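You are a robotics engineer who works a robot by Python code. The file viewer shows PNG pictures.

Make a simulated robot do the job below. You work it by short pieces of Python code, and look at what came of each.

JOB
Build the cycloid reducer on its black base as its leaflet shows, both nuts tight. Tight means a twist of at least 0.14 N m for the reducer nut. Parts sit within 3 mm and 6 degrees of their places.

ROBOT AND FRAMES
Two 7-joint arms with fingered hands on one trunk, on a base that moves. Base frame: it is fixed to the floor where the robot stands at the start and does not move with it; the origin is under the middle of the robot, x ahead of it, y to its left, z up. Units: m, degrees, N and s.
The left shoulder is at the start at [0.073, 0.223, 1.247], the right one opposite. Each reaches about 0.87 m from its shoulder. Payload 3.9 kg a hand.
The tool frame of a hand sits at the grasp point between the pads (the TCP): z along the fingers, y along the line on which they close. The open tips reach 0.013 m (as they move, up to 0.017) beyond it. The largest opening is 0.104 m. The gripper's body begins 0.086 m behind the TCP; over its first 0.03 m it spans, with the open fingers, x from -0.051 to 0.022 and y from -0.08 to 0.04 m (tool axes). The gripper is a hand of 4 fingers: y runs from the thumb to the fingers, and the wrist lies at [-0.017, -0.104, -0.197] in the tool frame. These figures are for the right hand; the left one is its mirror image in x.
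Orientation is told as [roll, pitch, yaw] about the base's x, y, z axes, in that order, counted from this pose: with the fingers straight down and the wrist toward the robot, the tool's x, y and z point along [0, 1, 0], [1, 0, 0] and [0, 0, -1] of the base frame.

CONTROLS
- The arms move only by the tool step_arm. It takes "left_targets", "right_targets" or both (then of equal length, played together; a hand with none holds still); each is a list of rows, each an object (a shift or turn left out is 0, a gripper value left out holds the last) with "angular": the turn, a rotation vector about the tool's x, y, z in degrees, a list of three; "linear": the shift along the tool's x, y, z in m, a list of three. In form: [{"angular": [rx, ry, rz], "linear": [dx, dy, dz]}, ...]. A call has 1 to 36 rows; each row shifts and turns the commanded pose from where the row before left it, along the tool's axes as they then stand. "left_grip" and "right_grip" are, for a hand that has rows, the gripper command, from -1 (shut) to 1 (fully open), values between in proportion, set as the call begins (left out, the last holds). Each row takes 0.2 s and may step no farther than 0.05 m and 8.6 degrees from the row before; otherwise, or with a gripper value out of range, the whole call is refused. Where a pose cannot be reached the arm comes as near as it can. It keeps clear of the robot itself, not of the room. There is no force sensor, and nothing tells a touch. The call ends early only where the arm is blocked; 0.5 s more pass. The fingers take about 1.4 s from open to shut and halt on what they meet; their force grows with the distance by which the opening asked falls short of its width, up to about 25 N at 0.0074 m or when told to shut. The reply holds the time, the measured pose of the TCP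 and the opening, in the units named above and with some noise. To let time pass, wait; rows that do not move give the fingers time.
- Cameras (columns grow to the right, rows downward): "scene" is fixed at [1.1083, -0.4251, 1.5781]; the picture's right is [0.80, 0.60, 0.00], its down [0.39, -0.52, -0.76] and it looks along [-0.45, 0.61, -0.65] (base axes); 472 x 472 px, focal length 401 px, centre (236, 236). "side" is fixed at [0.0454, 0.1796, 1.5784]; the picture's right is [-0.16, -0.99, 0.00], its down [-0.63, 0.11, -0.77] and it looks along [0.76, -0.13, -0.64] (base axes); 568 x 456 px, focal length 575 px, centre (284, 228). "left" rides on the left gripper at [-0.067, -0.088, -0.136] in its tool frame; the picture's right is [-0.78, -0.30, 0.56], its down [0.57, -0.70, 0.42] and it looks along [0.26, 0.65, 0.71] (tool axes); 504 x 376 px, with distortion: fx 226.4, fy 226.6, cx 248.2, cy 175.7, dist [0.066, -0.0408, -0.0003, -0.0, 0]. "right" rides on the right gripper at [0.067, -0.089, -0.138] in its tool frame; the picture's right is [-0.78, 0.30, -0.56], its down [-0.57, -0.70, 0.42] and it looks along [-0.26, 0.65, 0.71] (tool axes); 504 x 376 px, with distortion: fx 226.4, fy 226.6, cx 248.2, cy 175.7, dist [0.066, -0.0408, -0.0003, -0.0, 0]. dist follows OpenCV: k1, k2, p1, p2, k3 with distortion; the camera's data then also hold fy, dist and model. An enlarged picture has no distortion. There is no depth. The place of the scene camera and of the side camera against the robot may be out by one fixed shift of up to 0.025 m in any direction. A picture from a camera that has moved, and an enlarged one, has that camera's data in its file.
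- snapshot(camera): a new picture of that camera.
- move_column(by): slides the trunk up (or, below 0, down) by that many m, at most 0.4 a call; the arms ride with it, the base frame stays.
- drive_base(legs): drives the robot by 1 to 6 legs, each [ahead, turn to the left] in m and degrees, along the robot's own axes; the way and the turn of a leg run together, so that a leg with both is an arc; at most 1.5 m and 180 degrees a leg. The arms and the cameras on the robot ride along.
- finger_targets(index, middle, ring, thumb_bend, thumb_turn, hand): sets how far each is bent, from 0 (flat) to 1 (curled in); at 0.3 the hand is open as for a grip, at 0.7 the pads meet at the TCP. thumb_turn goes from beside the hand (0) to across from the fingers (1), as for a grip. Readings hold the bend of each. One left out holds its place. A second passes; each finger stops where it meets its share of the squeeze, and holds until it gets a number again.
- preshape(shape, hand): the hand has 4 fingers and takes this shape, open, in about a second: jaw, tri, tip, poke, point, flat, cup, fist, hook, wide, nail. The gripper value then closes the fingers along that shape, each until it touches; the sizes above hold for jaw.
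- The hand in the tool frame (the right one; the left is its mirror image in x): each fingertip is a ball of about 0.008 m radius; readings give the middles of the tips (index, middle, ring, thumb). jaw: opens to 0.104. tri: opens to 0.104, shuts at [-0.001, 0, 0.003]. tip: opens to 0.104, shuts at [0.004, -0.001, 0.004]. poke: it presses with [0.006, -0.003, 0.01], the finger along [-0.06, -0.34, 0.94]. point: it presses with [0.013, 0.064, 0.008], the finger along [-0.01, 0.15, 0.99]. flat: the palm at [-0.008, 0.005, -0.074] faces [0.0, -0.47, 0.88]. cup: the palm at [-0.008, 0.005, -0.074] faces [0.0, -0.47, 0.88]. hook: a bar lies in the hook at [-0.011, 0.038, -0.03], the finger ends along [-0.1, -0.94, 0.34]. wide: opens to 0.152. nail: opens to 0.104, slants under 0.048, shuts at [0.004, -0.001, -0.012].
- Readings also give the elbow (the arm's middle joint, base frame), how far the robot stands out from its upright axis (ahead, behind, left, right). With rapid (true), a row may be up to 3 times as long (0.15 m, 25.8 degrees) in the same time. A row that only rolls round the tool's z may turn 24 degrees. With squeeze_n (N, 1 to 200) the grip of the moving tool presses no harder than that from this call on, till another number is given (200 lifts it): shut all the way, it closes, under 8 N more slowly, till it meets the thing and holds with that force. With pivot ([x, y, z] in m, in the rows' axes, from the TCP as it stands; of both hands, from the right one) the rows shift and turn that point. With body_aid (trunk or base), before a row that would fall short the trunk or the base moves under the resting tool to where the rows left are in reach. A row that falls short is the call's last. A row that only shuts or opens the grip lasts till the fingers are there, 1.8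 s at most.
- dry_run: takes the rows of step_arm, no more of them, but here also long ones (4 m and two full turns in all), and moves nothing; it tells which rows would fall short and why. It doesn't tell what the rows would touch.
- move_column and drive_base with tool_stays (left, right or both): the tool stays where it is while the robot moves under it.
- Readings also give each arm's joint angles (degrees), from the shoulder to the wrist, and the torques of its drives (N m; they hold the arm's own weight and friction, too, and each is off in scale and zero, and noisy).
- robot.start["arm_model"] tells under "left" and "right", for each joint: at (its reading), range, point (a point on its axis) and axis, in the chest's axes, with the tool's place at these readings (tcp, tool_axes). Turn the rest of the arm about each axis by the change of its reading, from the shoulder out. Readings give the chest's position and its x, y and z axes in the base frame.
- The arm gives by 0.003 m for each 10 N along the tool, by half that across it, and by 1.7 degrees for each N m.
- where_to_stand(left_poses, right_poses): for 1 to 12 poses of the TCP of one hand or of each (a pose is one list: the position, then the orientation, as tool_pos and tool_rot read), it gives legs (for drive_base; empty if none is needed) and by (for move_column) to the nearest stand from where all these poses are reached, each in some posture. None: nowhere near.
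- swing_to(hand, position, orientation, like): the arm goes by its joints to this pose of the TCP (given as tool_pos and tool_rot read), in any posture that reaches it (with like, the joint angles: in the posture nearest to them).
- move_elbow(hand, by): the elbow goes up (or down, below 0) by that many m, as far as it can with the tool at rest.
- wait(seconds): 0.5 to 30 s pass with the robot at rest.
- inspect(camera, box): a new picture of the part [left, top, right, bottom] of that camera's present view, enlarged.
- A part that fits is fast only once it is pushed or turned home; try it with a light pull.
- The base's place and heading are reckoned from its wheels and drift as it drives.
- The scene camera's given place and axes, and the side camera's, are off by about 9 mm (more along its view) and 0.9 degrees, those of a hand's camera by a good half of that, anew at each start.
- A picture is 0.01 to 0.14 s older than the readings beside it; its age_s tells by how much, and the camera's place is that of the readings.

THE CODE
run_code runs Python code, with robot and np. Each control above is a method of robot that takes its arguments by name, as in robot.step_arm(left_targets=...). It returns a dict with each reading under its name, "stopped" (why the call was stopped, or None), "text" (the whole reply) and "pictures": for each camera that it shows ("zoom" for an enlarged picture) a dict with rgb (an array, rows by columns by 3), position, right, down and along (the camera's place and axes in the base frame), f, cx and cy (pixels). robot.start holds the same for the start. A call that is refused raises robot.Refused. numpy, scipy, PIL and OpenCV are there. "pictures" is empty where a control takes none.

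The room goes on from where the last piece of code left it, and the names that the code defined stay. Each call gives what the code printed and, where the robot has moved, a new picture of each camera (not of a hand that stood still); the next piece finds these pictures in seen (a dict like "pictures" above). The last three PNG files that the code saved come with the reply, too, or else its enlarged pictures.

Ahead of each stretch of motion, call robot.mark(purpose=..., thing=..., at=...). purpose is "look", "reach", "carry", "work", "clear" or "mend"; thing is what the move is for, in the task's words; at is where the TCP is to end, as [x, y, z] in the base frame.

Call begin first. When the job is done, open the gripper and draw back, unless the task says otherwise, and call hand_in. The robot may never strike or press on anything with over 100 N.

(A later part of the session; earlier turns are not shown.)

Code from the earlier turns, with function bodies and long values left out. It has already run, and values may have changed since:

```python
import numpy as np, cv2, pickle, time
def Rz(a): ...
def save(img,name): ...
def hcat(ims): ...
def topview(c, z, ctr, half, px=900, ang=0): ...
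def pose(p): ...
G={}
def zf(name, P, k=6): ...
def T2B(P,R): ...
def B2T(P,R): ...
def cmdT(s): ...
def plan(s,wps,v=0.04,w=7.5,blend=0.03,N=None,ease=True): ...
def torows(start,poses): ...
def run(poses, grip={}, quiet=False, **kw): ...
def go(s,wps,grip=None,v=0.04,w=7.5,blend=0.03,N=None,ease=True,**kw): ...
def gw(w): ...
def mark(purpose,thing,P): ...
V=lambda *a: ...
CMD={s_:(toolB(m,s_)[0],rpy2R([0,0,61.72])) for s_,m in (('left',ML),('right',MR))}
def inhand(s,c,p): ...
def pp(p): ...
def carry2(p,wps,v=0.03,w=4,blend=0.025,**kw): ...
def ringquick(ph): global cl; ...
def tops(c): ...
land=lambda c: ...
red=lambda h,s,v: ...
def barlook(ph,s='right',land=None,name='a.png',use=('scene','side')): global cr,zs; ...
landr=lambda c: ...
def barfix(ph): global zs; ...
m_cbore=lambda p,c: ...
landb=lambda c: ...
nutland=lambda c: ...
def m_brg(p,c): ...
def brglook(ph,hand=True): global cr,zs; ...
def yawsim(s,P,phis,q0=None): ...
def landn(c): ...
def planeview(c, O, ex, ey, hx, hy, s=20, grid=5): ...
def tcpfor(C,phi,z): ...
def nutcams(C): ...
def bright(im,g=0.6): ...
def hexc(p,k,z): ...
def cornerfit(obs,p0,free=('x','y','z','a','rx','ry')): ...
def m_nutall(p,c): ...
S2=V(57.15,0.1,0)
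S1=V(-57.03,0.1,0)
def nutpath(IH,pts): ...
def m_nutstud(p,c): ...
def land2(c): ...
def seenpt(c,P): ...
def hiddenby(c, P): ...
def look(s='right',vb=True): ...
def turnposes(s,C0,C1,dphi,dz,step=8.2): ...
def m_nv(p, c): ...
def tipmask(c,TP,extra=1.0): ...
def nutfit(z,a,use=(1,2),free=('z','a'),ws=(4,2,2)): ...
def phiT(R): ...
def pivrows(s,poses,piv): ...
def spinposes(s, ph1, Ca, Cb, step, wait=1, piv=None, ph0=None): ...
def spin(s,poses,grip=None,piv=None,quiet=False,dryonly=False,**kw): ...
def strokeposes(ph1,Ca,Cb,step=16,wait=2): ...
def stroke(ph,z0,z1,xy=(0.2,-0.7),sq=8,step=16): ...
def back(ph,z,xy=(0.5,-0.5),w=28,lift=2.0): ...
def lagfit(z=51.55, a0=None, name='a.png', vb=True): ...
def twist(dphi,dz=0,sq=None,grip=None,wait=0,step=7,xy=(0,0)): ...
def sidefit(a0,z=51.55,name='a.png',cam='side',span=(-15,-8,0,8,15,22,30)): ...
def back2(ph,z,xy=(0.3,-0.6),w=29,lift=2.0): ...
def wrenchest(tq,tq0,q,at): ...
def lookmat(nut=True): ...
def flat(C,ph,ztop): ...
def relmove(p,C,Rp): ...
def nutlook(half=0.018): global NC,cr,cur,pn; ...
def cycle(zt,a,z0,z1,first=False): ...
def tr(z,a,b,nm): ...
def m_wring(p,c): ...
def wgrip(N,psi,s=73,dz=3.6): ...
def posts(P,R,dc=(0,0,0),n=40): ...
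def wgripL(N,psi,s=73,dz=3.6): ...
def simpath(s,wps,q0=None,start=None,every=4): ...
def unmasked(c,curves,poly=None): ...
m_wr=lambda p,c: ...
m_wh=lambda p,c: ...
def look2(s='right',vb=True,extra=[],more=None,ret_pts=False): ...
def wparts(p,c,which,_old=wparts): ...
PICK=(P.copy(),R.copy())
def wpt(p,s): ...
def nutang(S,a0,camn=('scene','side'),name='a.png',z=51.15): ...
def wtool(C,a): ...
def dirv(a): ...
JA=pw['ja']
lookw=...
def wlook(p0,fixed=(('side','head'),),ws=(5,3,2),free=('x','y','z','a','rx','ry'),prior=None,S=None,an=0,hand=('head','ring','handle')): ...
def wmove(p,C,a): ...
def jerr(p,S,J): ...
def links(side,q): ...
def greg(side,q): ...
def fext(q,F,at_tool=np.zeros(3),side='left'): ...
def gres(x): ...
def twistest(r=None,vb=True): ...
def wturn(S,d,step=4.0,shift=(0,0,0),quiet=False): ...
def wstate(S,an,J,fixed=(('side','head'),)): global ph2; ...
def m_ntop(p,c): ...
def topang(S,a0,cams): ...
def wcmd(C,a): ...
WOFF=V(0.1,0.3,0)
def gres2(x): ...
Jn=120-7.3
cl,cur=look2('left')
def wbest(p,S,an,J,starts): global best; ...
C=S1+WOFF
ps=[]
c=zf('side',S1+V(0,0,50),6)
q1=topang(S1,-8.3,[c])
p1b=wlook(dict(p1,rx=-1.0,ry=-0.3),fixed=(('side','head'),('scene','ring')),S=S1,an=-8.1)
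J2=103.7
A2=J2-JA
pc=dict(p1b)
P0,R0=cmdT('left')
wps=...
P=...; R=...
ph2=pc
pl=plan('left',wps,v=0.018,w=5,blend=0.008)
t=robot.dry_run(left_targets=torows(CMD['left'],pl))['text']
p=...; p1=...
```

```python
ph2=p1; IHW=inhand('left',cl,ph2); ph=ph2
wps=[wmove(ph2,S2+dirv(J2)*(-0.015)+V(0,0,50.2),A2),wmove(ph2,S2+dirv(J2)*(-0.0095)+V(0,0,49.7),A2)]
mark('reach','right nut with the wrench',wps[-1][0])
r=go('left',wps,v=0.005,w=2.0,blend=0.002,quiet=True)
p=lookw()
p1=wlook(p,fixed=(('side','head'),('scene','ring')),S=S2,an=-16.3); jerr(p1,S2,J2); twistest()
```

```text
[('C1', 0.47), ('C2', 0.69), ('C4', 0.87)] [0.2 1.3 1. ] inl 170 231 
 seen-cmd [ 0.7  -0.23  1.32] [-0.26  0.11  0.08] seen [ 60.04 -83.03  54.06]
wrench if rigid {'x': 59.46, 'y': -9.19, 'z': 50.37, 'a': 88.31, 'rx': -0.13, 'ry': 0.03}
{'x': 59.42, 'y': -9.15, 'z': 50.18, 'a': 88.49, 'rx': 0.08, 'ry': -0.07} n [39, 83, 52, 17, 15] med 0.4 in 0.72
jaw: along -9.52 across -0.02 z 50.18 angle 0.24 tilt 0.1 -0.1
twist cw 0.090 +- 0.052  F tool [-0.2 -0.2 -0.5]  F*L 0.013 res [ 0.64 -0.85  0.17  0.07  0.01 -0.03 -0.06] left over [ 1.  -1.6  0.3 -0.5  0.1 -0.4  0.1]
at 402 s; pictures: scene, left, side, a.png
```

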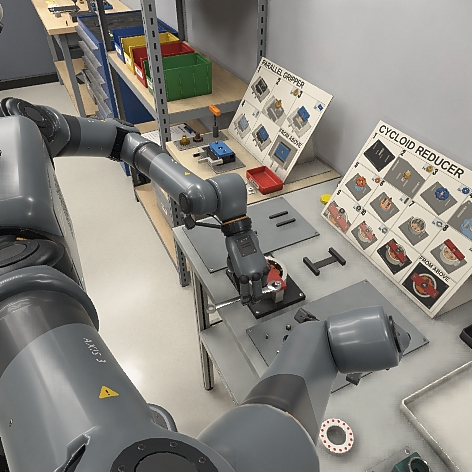

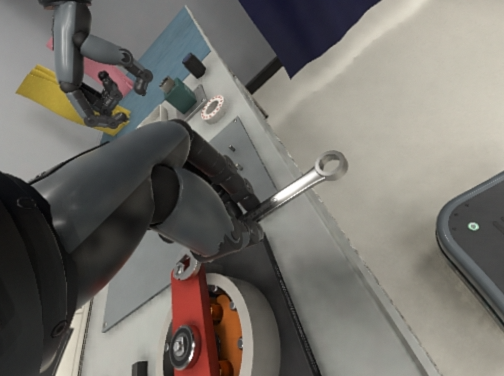

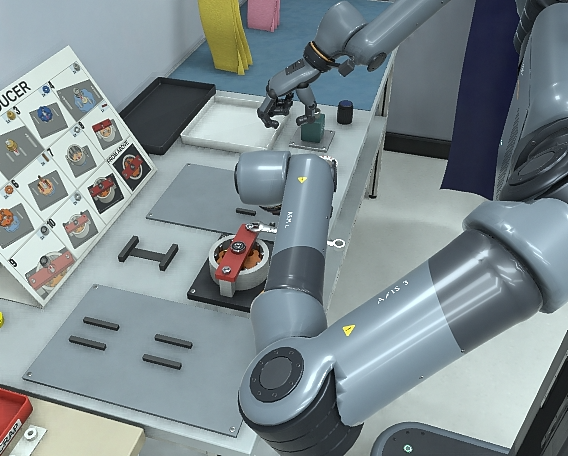

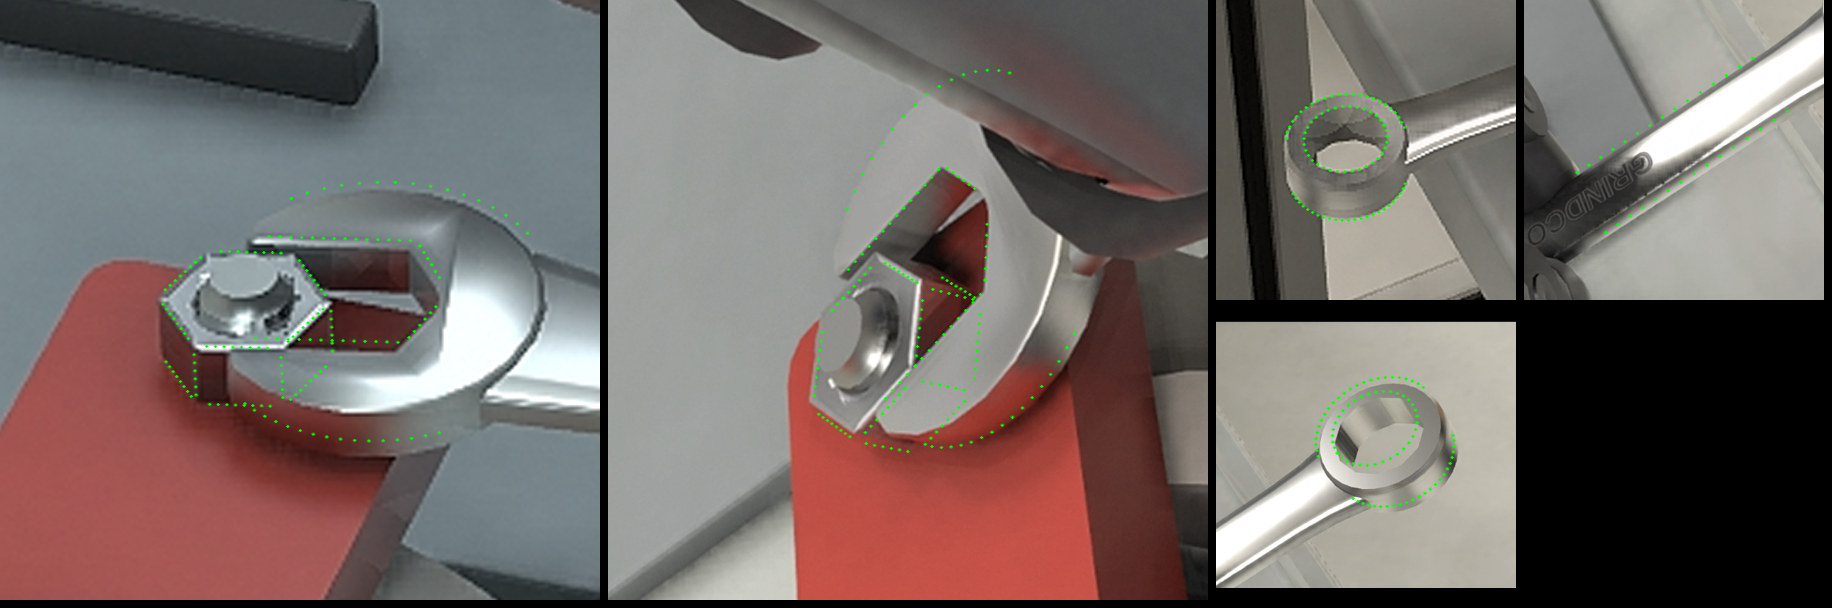

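```python
p1=wlook(dict(p1,z=49.1),fixed=(('side','head'),('scene','ring')),S=S2,an=-16.3,hand=()); jerr(p1,S2,J2)
P,R=cmdT('left'); d=(pose(p1)[0]-S2)
P1=P+dirv(J2)*(-0.0004-d@dirv(J2))+V(0,0,0.5)
print(np.round((P1-P)*1000,2))
mark('reach','right nut with the wrench',P1)
r=go('left',[(P1,R)],v=0.006,w=2.0,quiet=True)
p=lookw()
p1=wlook(dict(p1,x=57.2,y=-0.3,z=49.3),fixed=(('side','head'),('scene','ring')),S=S2,an=-16.3); jerr(p1,S2,J2); twistest()
```

```text
{'x': 59.48, 'y': -8.6, 'z': 48.98, 'a': 87.9, 'rx': 0.34, 'ry': -0.78} n [67, 84] med 0.28 in 0.92
jaw: along -9.0 across -0.2 z 48.98 angle -0.35 tilt 0.3 -0.8
[-2.04  8.36  0.5 ]
[('C2', 0.74), ('C4', 0.86)] [1.1 1.1] inl 157 238 
 seen-cmd [ 0.85 -0.42  0.45] [-0.11 -0.15  0.02] seen [ 58.15 -74.86  53.69]
wrench if rigid {'x': 57.66, 'y': -1.01, 'z': 50.2, 'a': 88.25, 'rx': 0.02, 'ry': -0.24}
{'x': 58.0, 'y': -0.25, 'z': 49.44, 'a': 87.72, 'rx': 0.53, 'ry': -0.87} n [71, 77, 50, 17, 20] med 0.32 in 0.85
jaw: along -0.55 across -0.75 z 49.44 angle -0.53 tilt 0.5 -0.9
twist cw -0.004 +- 0.052  F tool [ 0.1  0.1 -0.6]  F*L -0.010 res [ 0.83 -0.99  0.09  0.16 -0.14  0.06 -0.02] left over [ 1.1 -1.8 -0.6  0.1 -0.8 -0.4  0.2]
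at 403 s; pictures: scene, left, side, a.png
```

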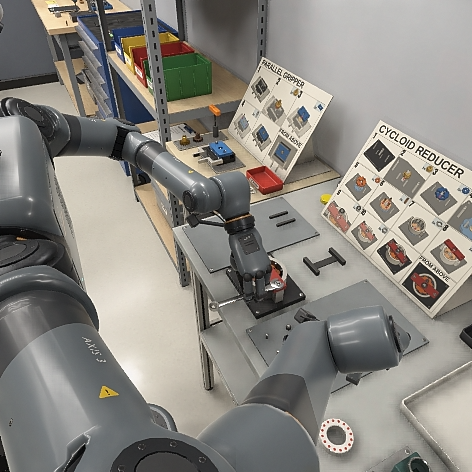

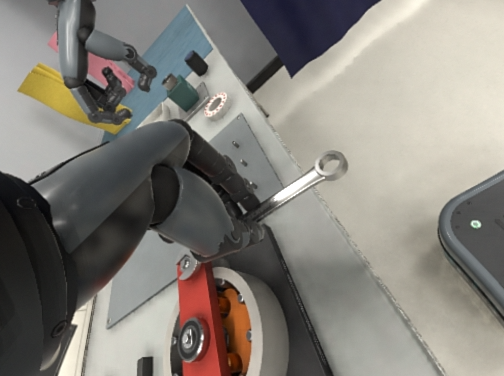

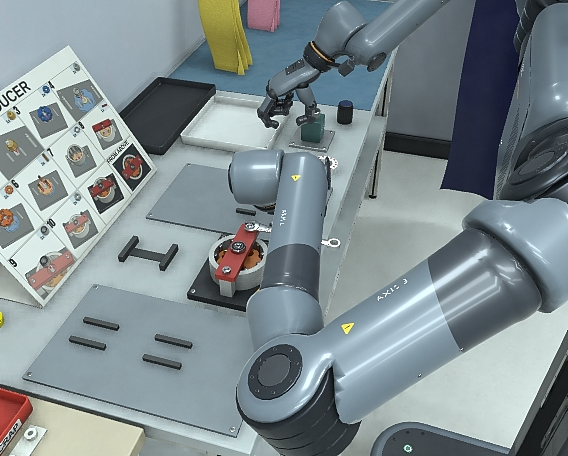

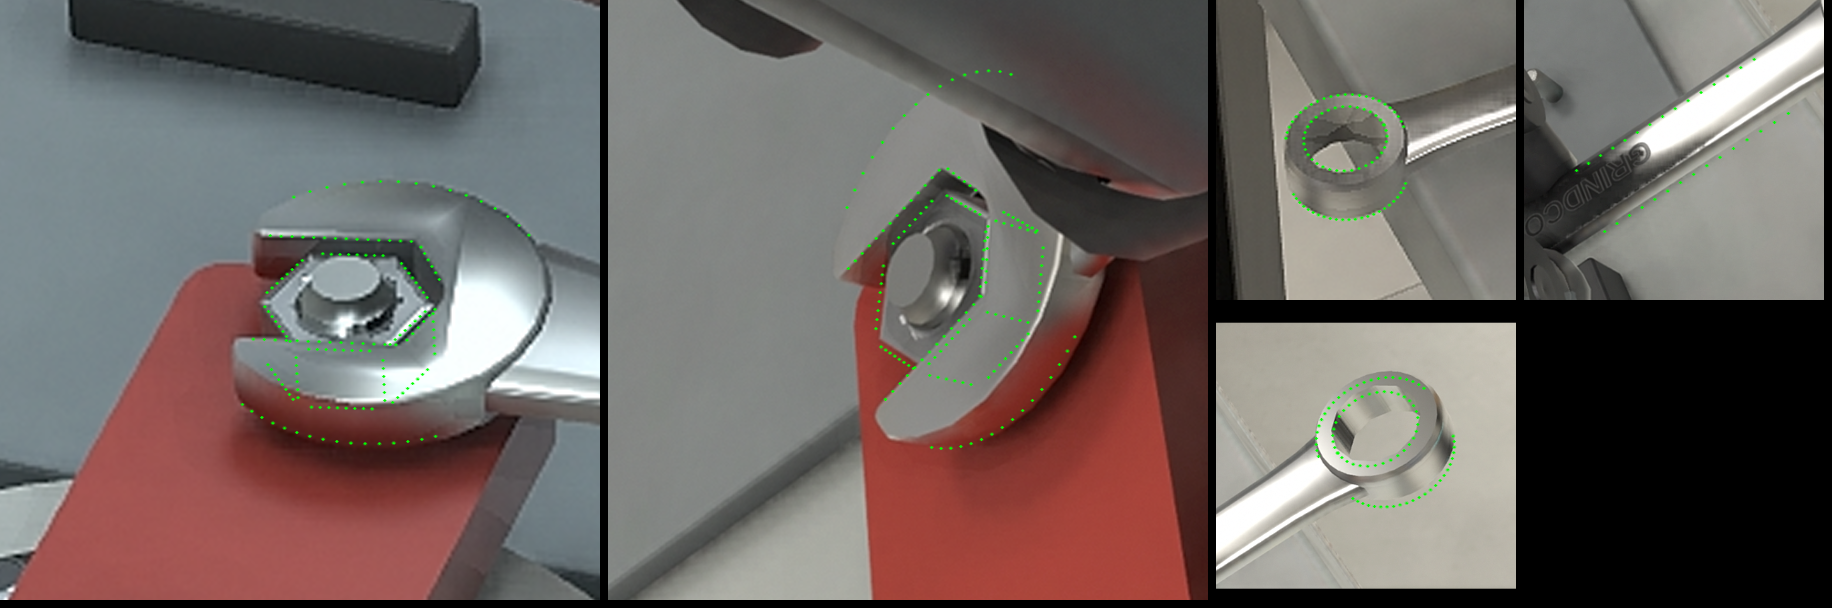

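```python
ph2=p1; IHW=inhand('left',cl,ph2); ph=ph2
c=zf('side',S2+V(0,0,50),6); q0=topang(S2,-16.3,[c])
r=wturn(S2,-7.5,step=2.0,shift=(-0.3,0,-1.0),quiet=True)
twistest()
p=lookw()
c=zf('side',S2+V(0,0,50),6); q1=topang(S2,-17,[c])
p1=wlook(dict(p,x=57.2,y=0,z=49.3,a=85.0,rx=-1.5,ry=-0.5),fixed=(('side','head'),('scene','ring')),S=S2,an=q1['a']); jerr(p1,S2,J2)
```

```text
nut angle [-13.1, -13.2, -12.6, -12.4, -12.5]
twist cw 0.595 +- 0.049  F tool [-0.9 -6.2  0.1]  F*L 0.458 res [-1.83  4.6  -0.9  -0.99 -0.22 -1.23 -0.14] left over [-1.8  3.6 -0.5  1.   0.3  0.8 -0.3]
[('C2', 0.72), ('C4', 0.86)] [1.5 1. ] inl 174 242 
 seen-cmd [4.28 0.2  2.62] [-0.04 -0.09  0.09] seen [ 51.52 -73.61  54.86]
wrench if rigid {'x': 61.01, 'y': 0.4, 'z': 50.71, 'a': 80.29, 'rx': 0.49, 'ry': -0.88}
nut angle [-18.1, -18.2, -18.2, -17.2, -17.0]
{'x': 56.99, 'y': 0.01, 'z': 50.65, 'a': 85.02, 'rx': -0.97, 'ry': 1.17} n [68, 32, 45, 19, 16] med 0.5 in 0.66
jaw: along -0.05 across 0.17 z 50.65 angle -3.24 tilt -1.0 1.2
at 404 s; pictures: scene, left, side, a.png
```

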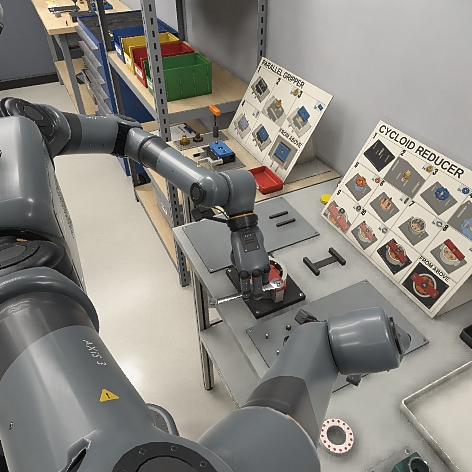

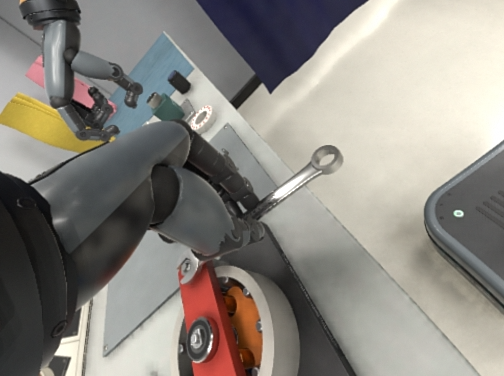

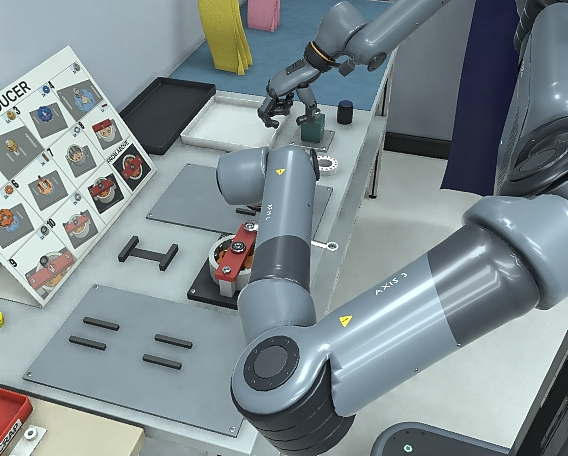

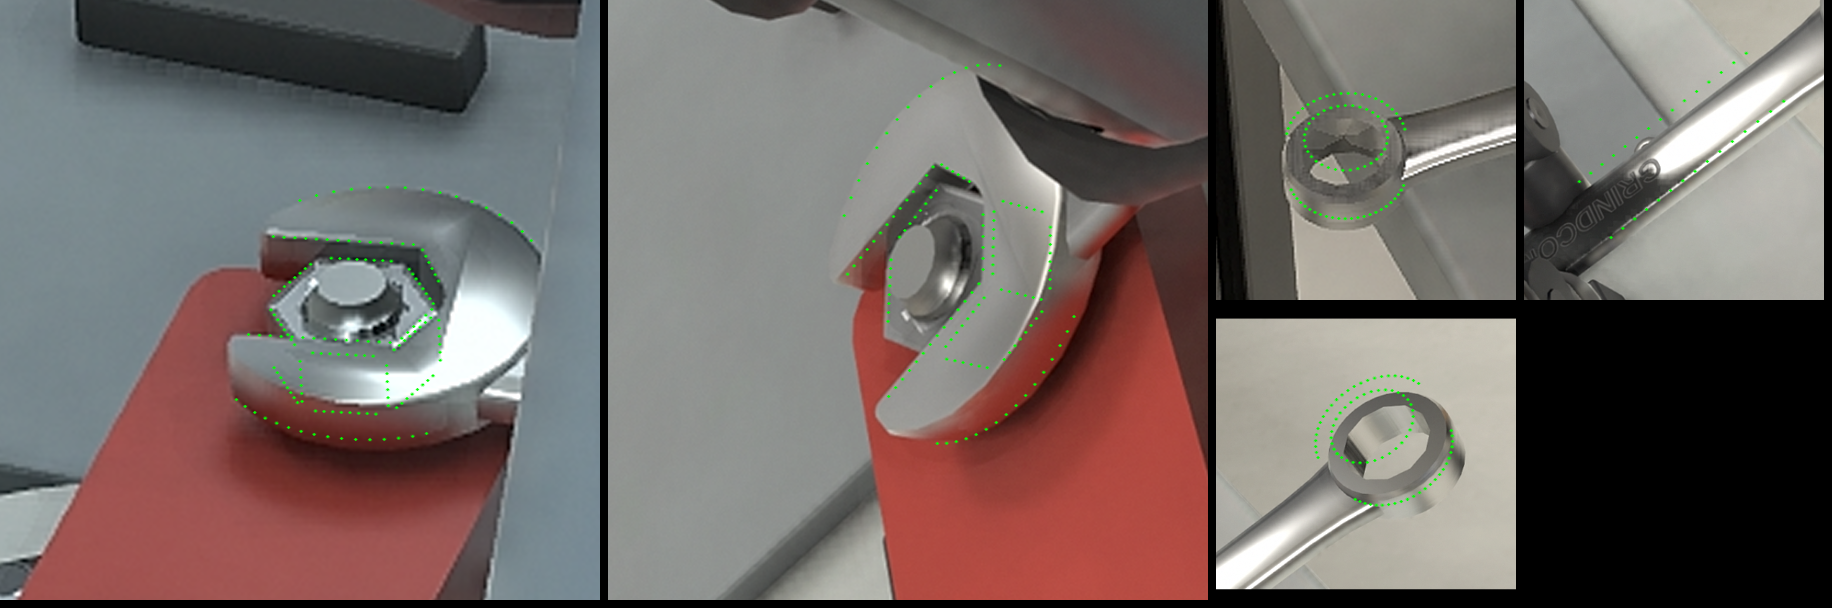

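```python
P,R=cmdT('left'); C=S2+WOFF; ps=[]
for t in (0.35,0.7,1.0):
    Qz=Rz(6.0*t); ps.append(T2B(C+Qz@(P-C),Qz@R))
mark('clear','wrench off the right nut',B2T(*ps[-1])[0]); r=run({'left':ps},quiet=True)
twistest()
p=lookw()
c=zf('side',S2+V(0,0,50),6); q1=topang(S2,-17,[c])
p1=wlook(dict(p,x=57.2,y=-0.2,z=49.8,a=86.6,rx=1.0,ry=-0.8),fixed=(('side','head'),('scene','ring')),S=S2,an=-17); jerr(p1,S2,J2)
print(pp(G['wrench'])); print(PICK)
```

```text
twist cw -0.062 +- 0.051  F tool [ 0.6 -0.6  0.2]  F*L 0.046 res [-0.5   0.2  -0.09 -0.21 -0.27 -0.09  0.05] left over [-1.  -0.6 -0.7  0.9 -1.3 -0.1  0.1]
[('C1', 0.47), ('C2', 0.7), ('C4', 0.86)] [41.7  1.3  1. ] inl 172 239 
 seen-cmd [-0.03  0.28  1.1 ] [ 0.15 -0.21 -0.08] seen [ 55.02 -74.16  53.34]
wrench if rigid {'x': 56.96, 'y': 0.44, 'z': 49.43, 'a': 86.12, 'rx': 0.77, 'ry': -0.95}
nut angle [-14.5, -16.3, -16.7, -13.8, -11.4]
{'x': 57.55, 'y': -0.19, 'z': 50.02, 'a': 86.01, 'rx': 0.63, 'ry': 0.3} n [70, 75, 52, 62, 24] med 0.35 in 0.81
jaw: along -0.37 across -0.32 z 50.02 angle -2.24 tilt 0.6 0.3
{'x': -19.82, 'y': 250.66, 'z': 1.07, 'a': 85.58, 'rx': 0.0, 'ry': 0.0}
(array([-0.0238,  0.1782,  0.003 ]), array([[ 0.1028,  0.9947,  0.    ],
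       [ 0.9947, -0.1028,  0.    ],
       [ 0.    ,  0.    , -1.    ]]))
at 405 s; pictures: scene, left, side, a.png
```

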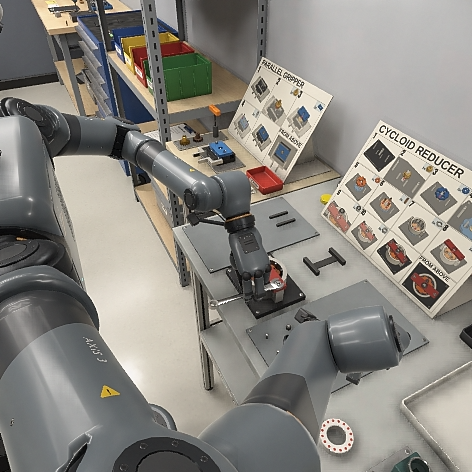

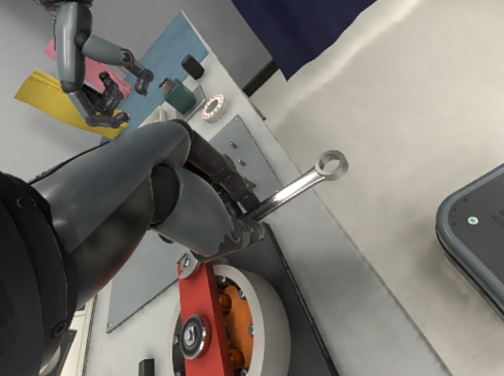

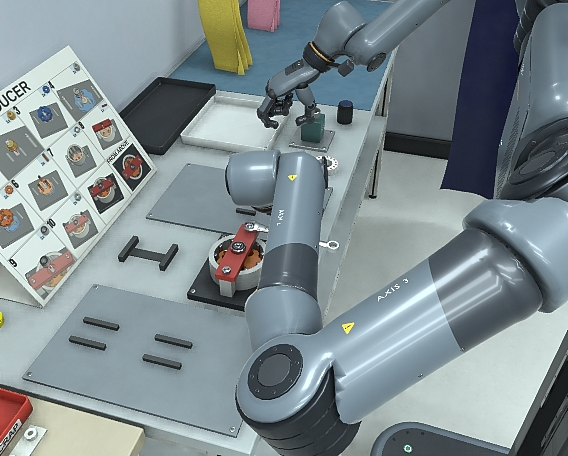

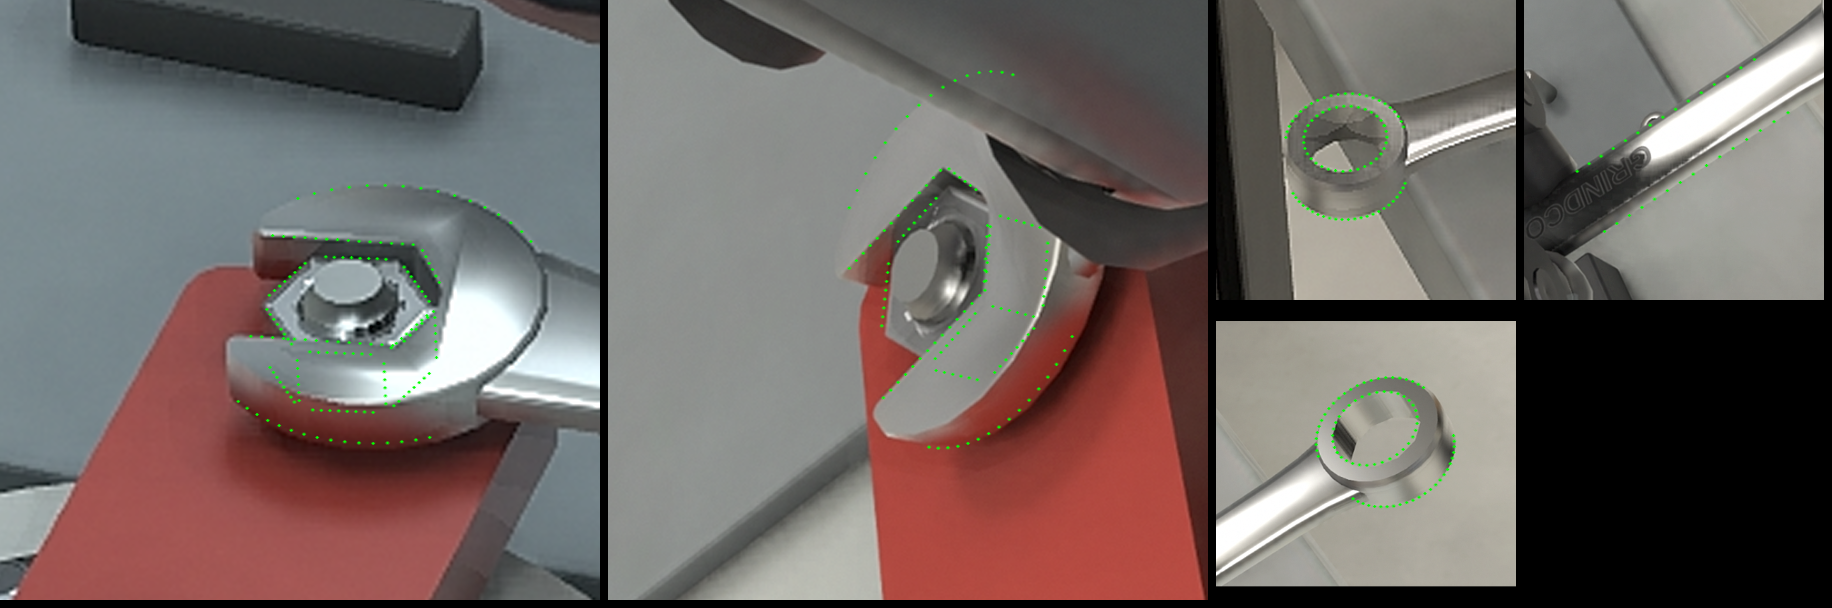

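```python
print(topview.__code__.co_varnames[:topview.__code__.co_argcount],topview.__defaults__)
ims=[]
for n in ('scene','side'):
    c=zf(n,V(0,175,-3),5)
    im=c.img.copy()
    for y in (130,140,210,220):
        for x in (-30,0,30):
            u=c.proj(np.array([V(x,y,-1.1)]))[0]; cv2.circle(im,(int(round(u[0])),int(round(u[1]))),1,(0,255,0),-1)
    g=G['wrench']
    for s in np.arange(0,152,6):
        u=c.proj(np.array([wpt(g,s)]))[0]; cv2.circle(im,(int(round(u[0])),int(round(u[1]))),1,(255,0,0),-1)
    ims.append(cv2.resize(im,None,fx=1.6,fy=1.6))
save(hcat(ims),'a.png')
```

```text
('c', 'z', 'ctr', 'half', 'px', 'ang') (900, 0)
at 405 s; pictures: a.png
```

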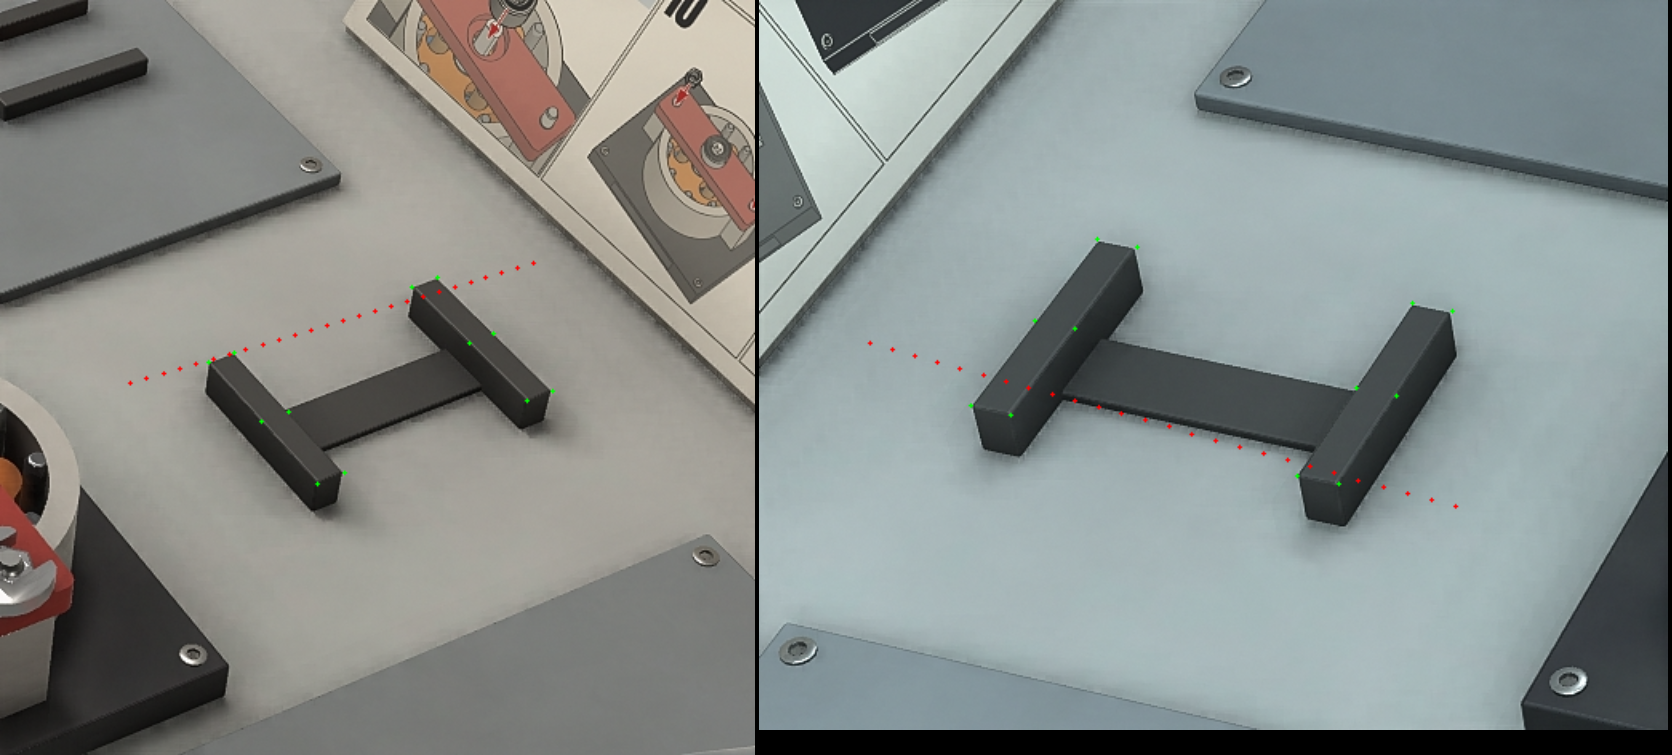

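```python
pc=p1; ph2=pc; IHW=inhand('left',cl,ph2); ph=ph2
P0,R0=cmdT('left'); AW=87.0; WC=V(-15,250,0)
wps=[(P0+dirv(J2-1.5)*(-0.011)+V(0,0,9),R0),
     wmove(pc,V(57,-8,92),86.2),
     wmove(pc,V(25,120,100),86.6),
     wmove(pc,V(-12,240,92),AW),
     wmove(pc,WC+V(0,0,40),AW),
     wmove(pc,WC+V(0,0,11),AW)]
pl=plan('left',wps,v=0.032,w=5,blend=0.012)
print(len(pl)); print(np.round([B2T(*q)[0]*1000 for q in pl],1))
t=robot.dry_run(left_targets=torows(CMD['left'],pl))['text']; print(t[:200])
```

```text
14
[[ 56.8 -83.   61. ]
 [ 55.4 -82.9  85.8]
 [ 48.6 -57.2  96.6]
 [ 41.1 -26.8  98.5]
 [ 33.6   3.6 100.4]
 [ 26.1  34.  102.3]
 [ 17.6  64.2 101.8]
 [  8.5  94.1  99.8]
 [ -0.6 124.1  97.8]
 [ -9.7 154.   95.8]
 [-14.5 170.   73.1]
 [-16.1 175.2  42.2]
 [-16.2 175.7  21.9]
 [-16.2 175.7  14. ]]
every row is in reach
left fingertips at the last pose, as now bent (base frame): [[0.829, 0.275, 0.887], [0.839, 0.292, 0.887], [0.829, 0.317, 0.954], [0.812, 0.294, 0.886]]
at 405 s; pictures: scene, side
```

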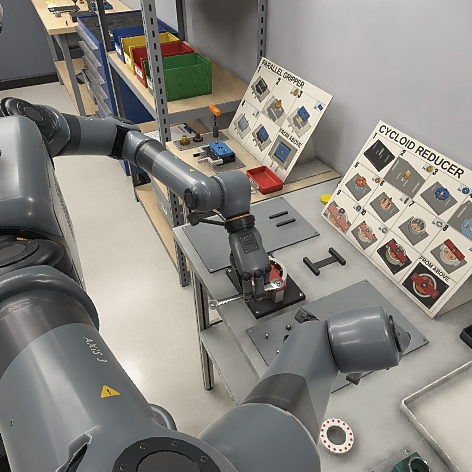

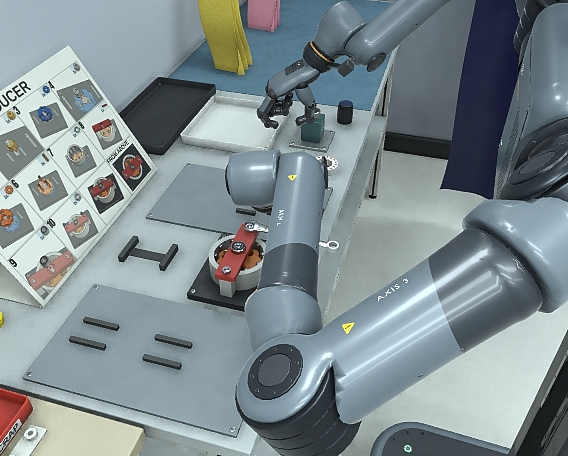

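```python
mark('carry','wrench back to its rest',wps[-1][0])
r=run({'left':pl},quiet=True)
p=lookw()
p1=wlook(p,fixed=(('scene','head'),('scene','ring'))); twistest()
```

```text
[('C3', 0.88), ('B3', 0.53), ('B4', 0.77)] [0.4 1.7 5.1] inl 206 266 
 seen-cmd [0.75 0.67 1.27] [-0.05  0.13 -0.02] seen [-15.5 176.4  15.3]
wrench if rigid {'x': -14.32, 'y': 250.36, 'z': 10.91, 'a': 87.06, 'rx': -0.2, 'ry': 0.34}
{'x': -14.06, 'y': 250.03, 'z': 10.53, 'a': 89.01, 'rx': 3.04, 'ry': 2.92} n [22, 0, 8, 0, 6] med 0.6 in 0.64
twist cw 0.063 +- 0.047  F tool [ 0.7 -0.   1.2]  F*L 0.001 res [ 0.11 -0.73 -0.33 -0.56 -0.14  0.01 -0.03] left over [ 1.2 -1.4 -0.2 -1.1 -0.4 -0.1  0.1]
at 408 s; pictures: scene, left, side, a.png
```

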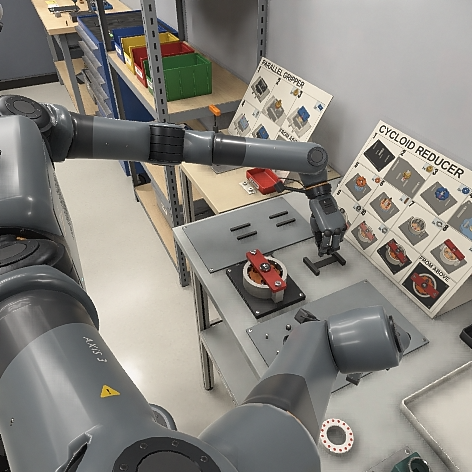

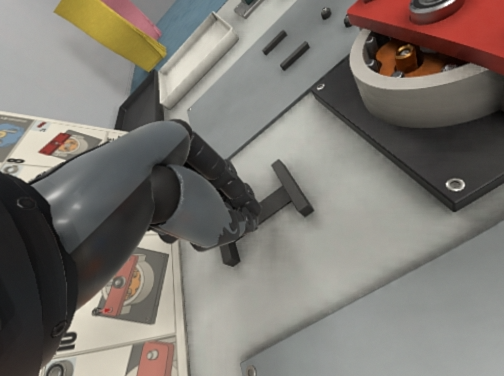

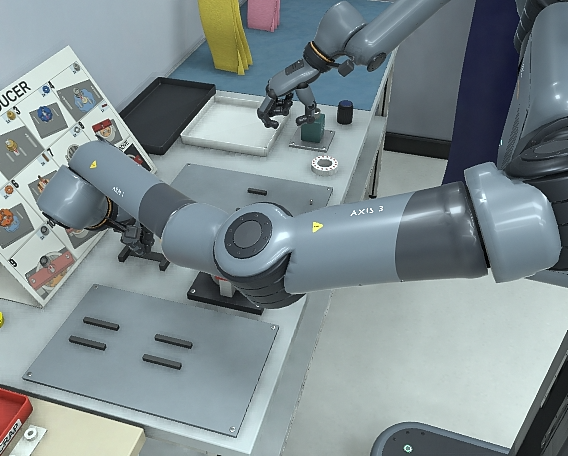

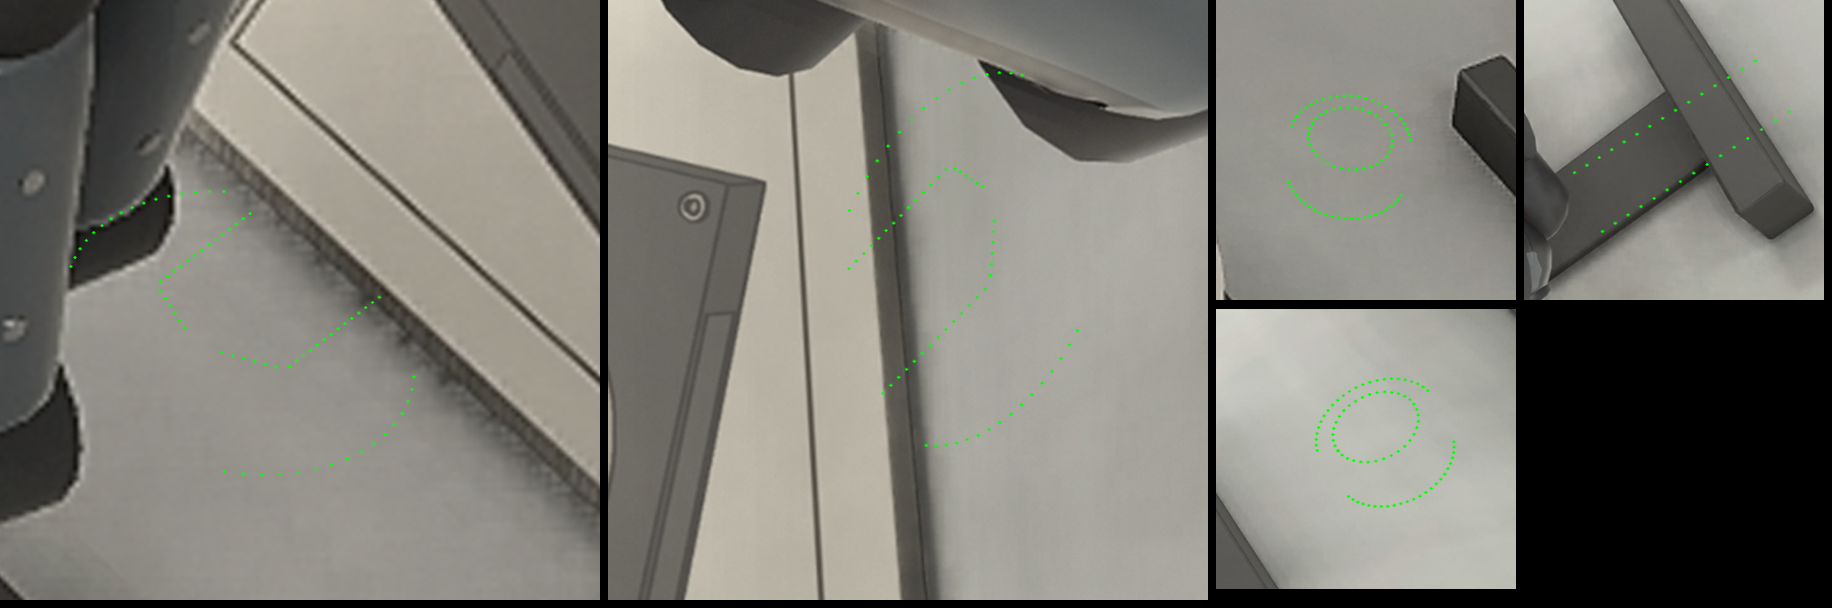

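```python
print(r['text'][:1500])
a=robot.inspect(camera='scene',box=[170,200,330,360])['pictures']['zoom']['rgb']
b=robot.inspect(camera='scene',box=[90,240,270,420])['pictures']['zoom']['rgb']
c=robot.inspect(camera='side',box=[270,270,500,456])['pictures']['zoom']['rgb']
save(cv2.resize(a,None,fx=2,fy=2),'a.png'); save(cv2.resize(b,None,fx=2,fy=2),'b.png'); save(cv2.resize(c,None,fx=2,fy=2),'c.png')
```

```text
time: 408.3
left_tool_pos: [0.8245, 0.2864, 0.8891]
left_tool_rot: [1.0, -4.3, -27.8]
left_width: 0.0
left_shape: tri
left_bend: [0.71, 0.72, 1.0, 0.71, 1.0]
left_fingertips: [[-0.0076, 0.0045, 0.0037], [0.0111, 0.0014, 0.0034], [0.0297, -0.0048, -0.0635], [0.0013, -0.0039, 0.0021]]
left_joint angles: [63.4, 23.6, -50.5, 46.5, 99.5, -67.4, -70.1]
left_joint torques: [26.14, 5.02, 6.03, 3.37, -0.02, 0.18, 0.02]
left_elbow: [0.4844, 0.1082, 1.1524]
right_tool_pos: [1.0533, -0.0098, 0.9771]
right_tool_rot: [0.0, -0.2, 83.9]
right_width: 0.0344
right_shape: nail
right_bend: [0.68, 0.93, 0.95, 0.49, 1.0]
right_fingertips: [[0.0094, 0.0241, -0.0113], [-0.0109, -0.0025, -0.0455], [-0.0301, -0.0067, -0.0532], [0.0003, -0.0256, -0.0127]]
right_joint angles: [92.2, 99.8, -119.8, 127.8, 55.2, -23.5, 44.8]
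right_joint torques: [14.02, 2.5, 10.31, -1.14, -0.69, 0.44, 0.07]
right_elbow: [1.053, -0.4267, 1.3392]
left joints allow a turn about the tool's z of: [10.0, -170.0]
trunk travel left (down, up): [-0.7, 0.24]
robot x, y, heading: [0.5451, -0.3298, 62.1]
stands out: [0.732, 0.241, 0.34, 0.569]
chest position: [0.5445, -0.3285, 1.2477]
chest axes: [[0.4744, 0.8803, -0.0002], [-0.8803, 0.4744, 0.0001], [0.0002, 0.0001, 1.0]]
at 408 s; pictures: a.png, b.png, c.png
```

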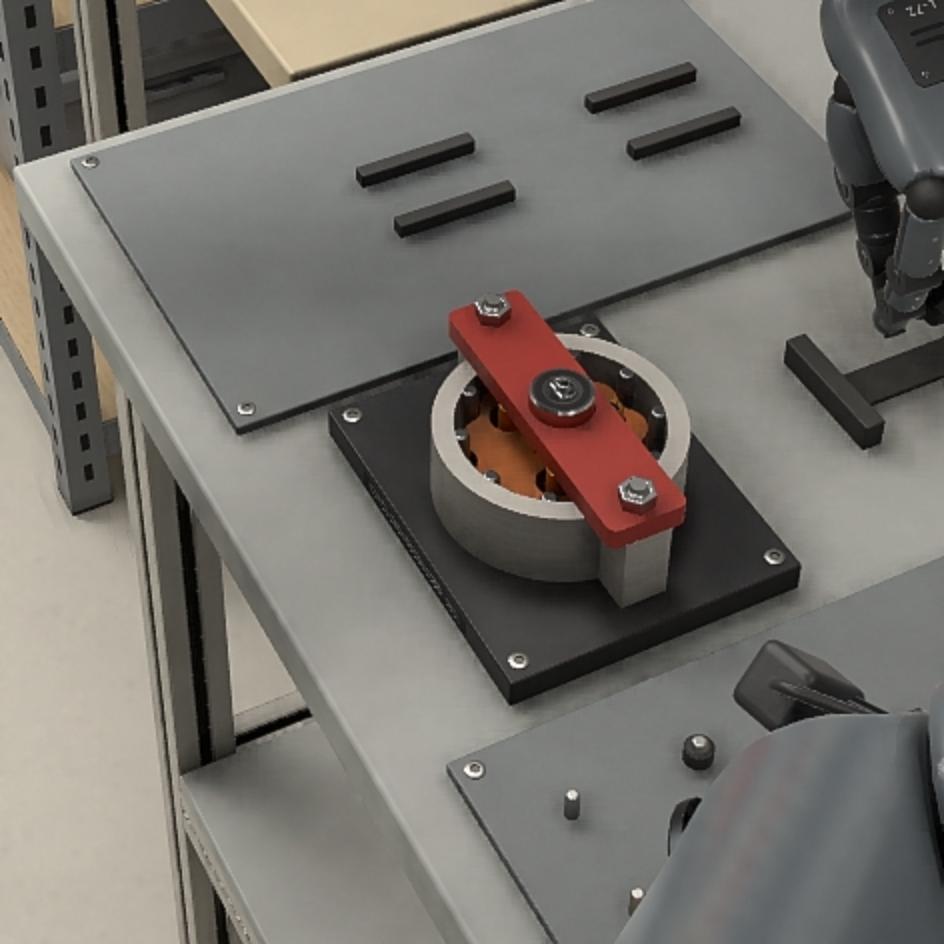

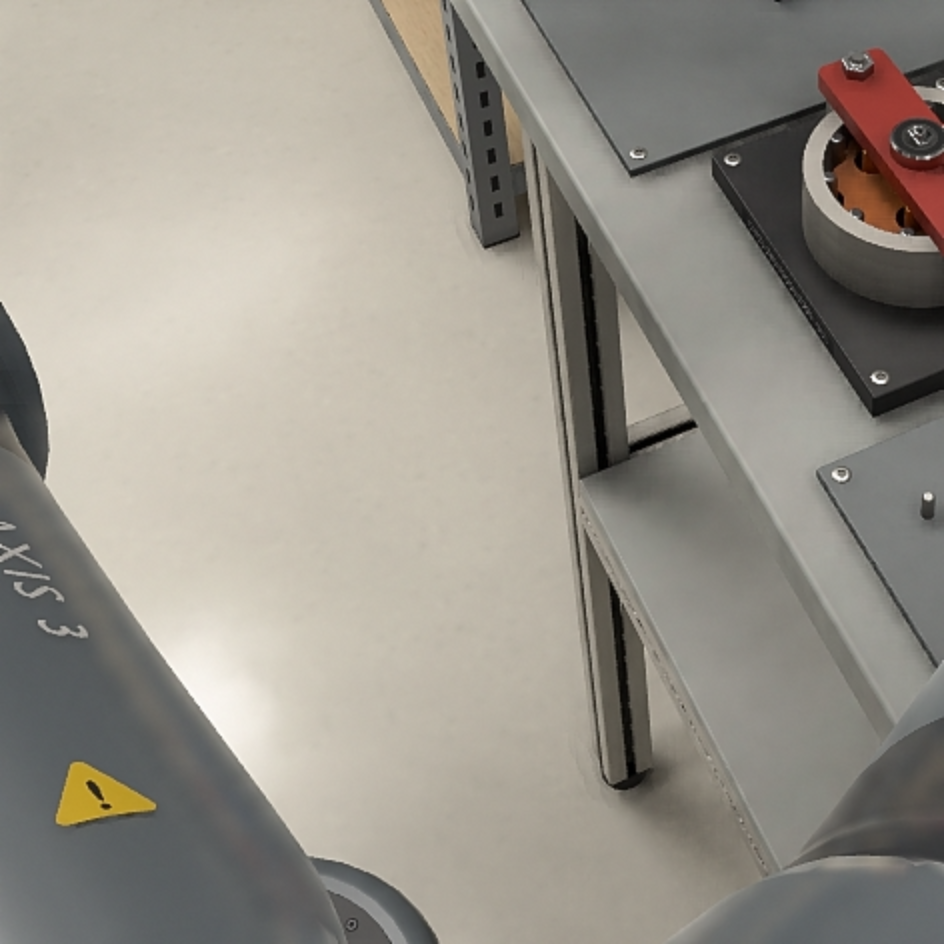

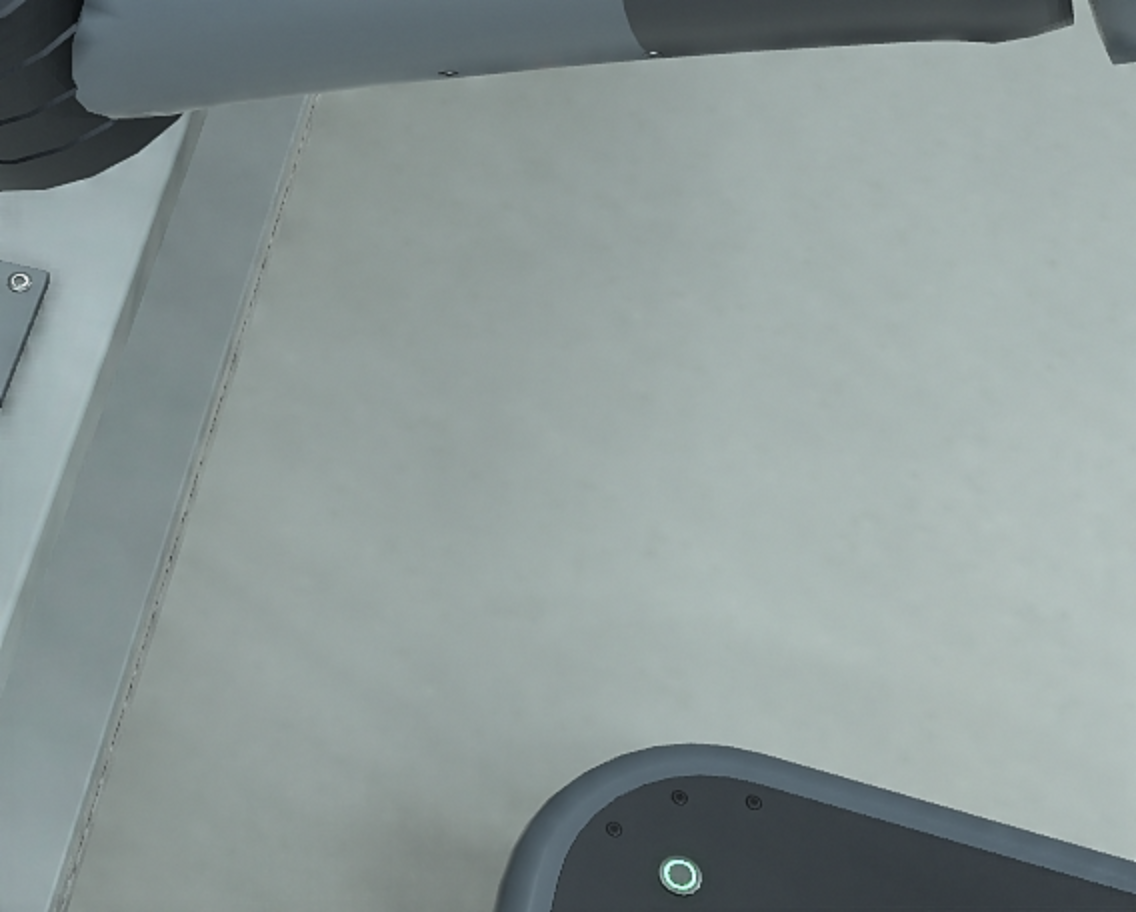

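```python
a=robot.snapshot(camera='right')['pictures']['right']['rgb']
b=robot.inspect(camera='side',box=[270,60,500,240])['pictures']['zoom']['rgb']
c=robot.inspect(camera='left',box=[250,0,504,200])['pictures']['zoom']['rgb']
save(cv2.resize(a,None,fx=2.5,fy=2.5),'a.png'); save(cv2.resize(b,None,fx=2,fy=2),'b.png'); save(cv2.resize(c,None,fx=2,fy=2),'c.png')
for n in ('scene','side'):
    cc=zf(n,V(0,0,0),1.0)
    print(n,'cam at T',np.round(cc.pos*1000) if hasattr(cc,'pos') else [k for k in dir(cc) if not k.startswith('_')])
print('base centre in T',np.round(B2T(np.array([0.5451,-0.3298,0.0]),np.eye(3))[0]*1000))
print('T origin in base',T2B(V(0,0,0),np.eye(3)))
```

```text
scene cam at T [ 559. -348.  705.]
side cam at T [-672. -274.  688.]
base centre in T [   3. -501. -875.]
T origin in base (array([0.7608, 0.1216, 0.8752]), array([[ 0.9002,  0.4356,  0.0006],
       [-0.4356,  0.9002, -0.0006],
       [-0.0008,  0.0003,  1.    ]]))
at 408 s; pictures: a.png, b.png, c.png
```

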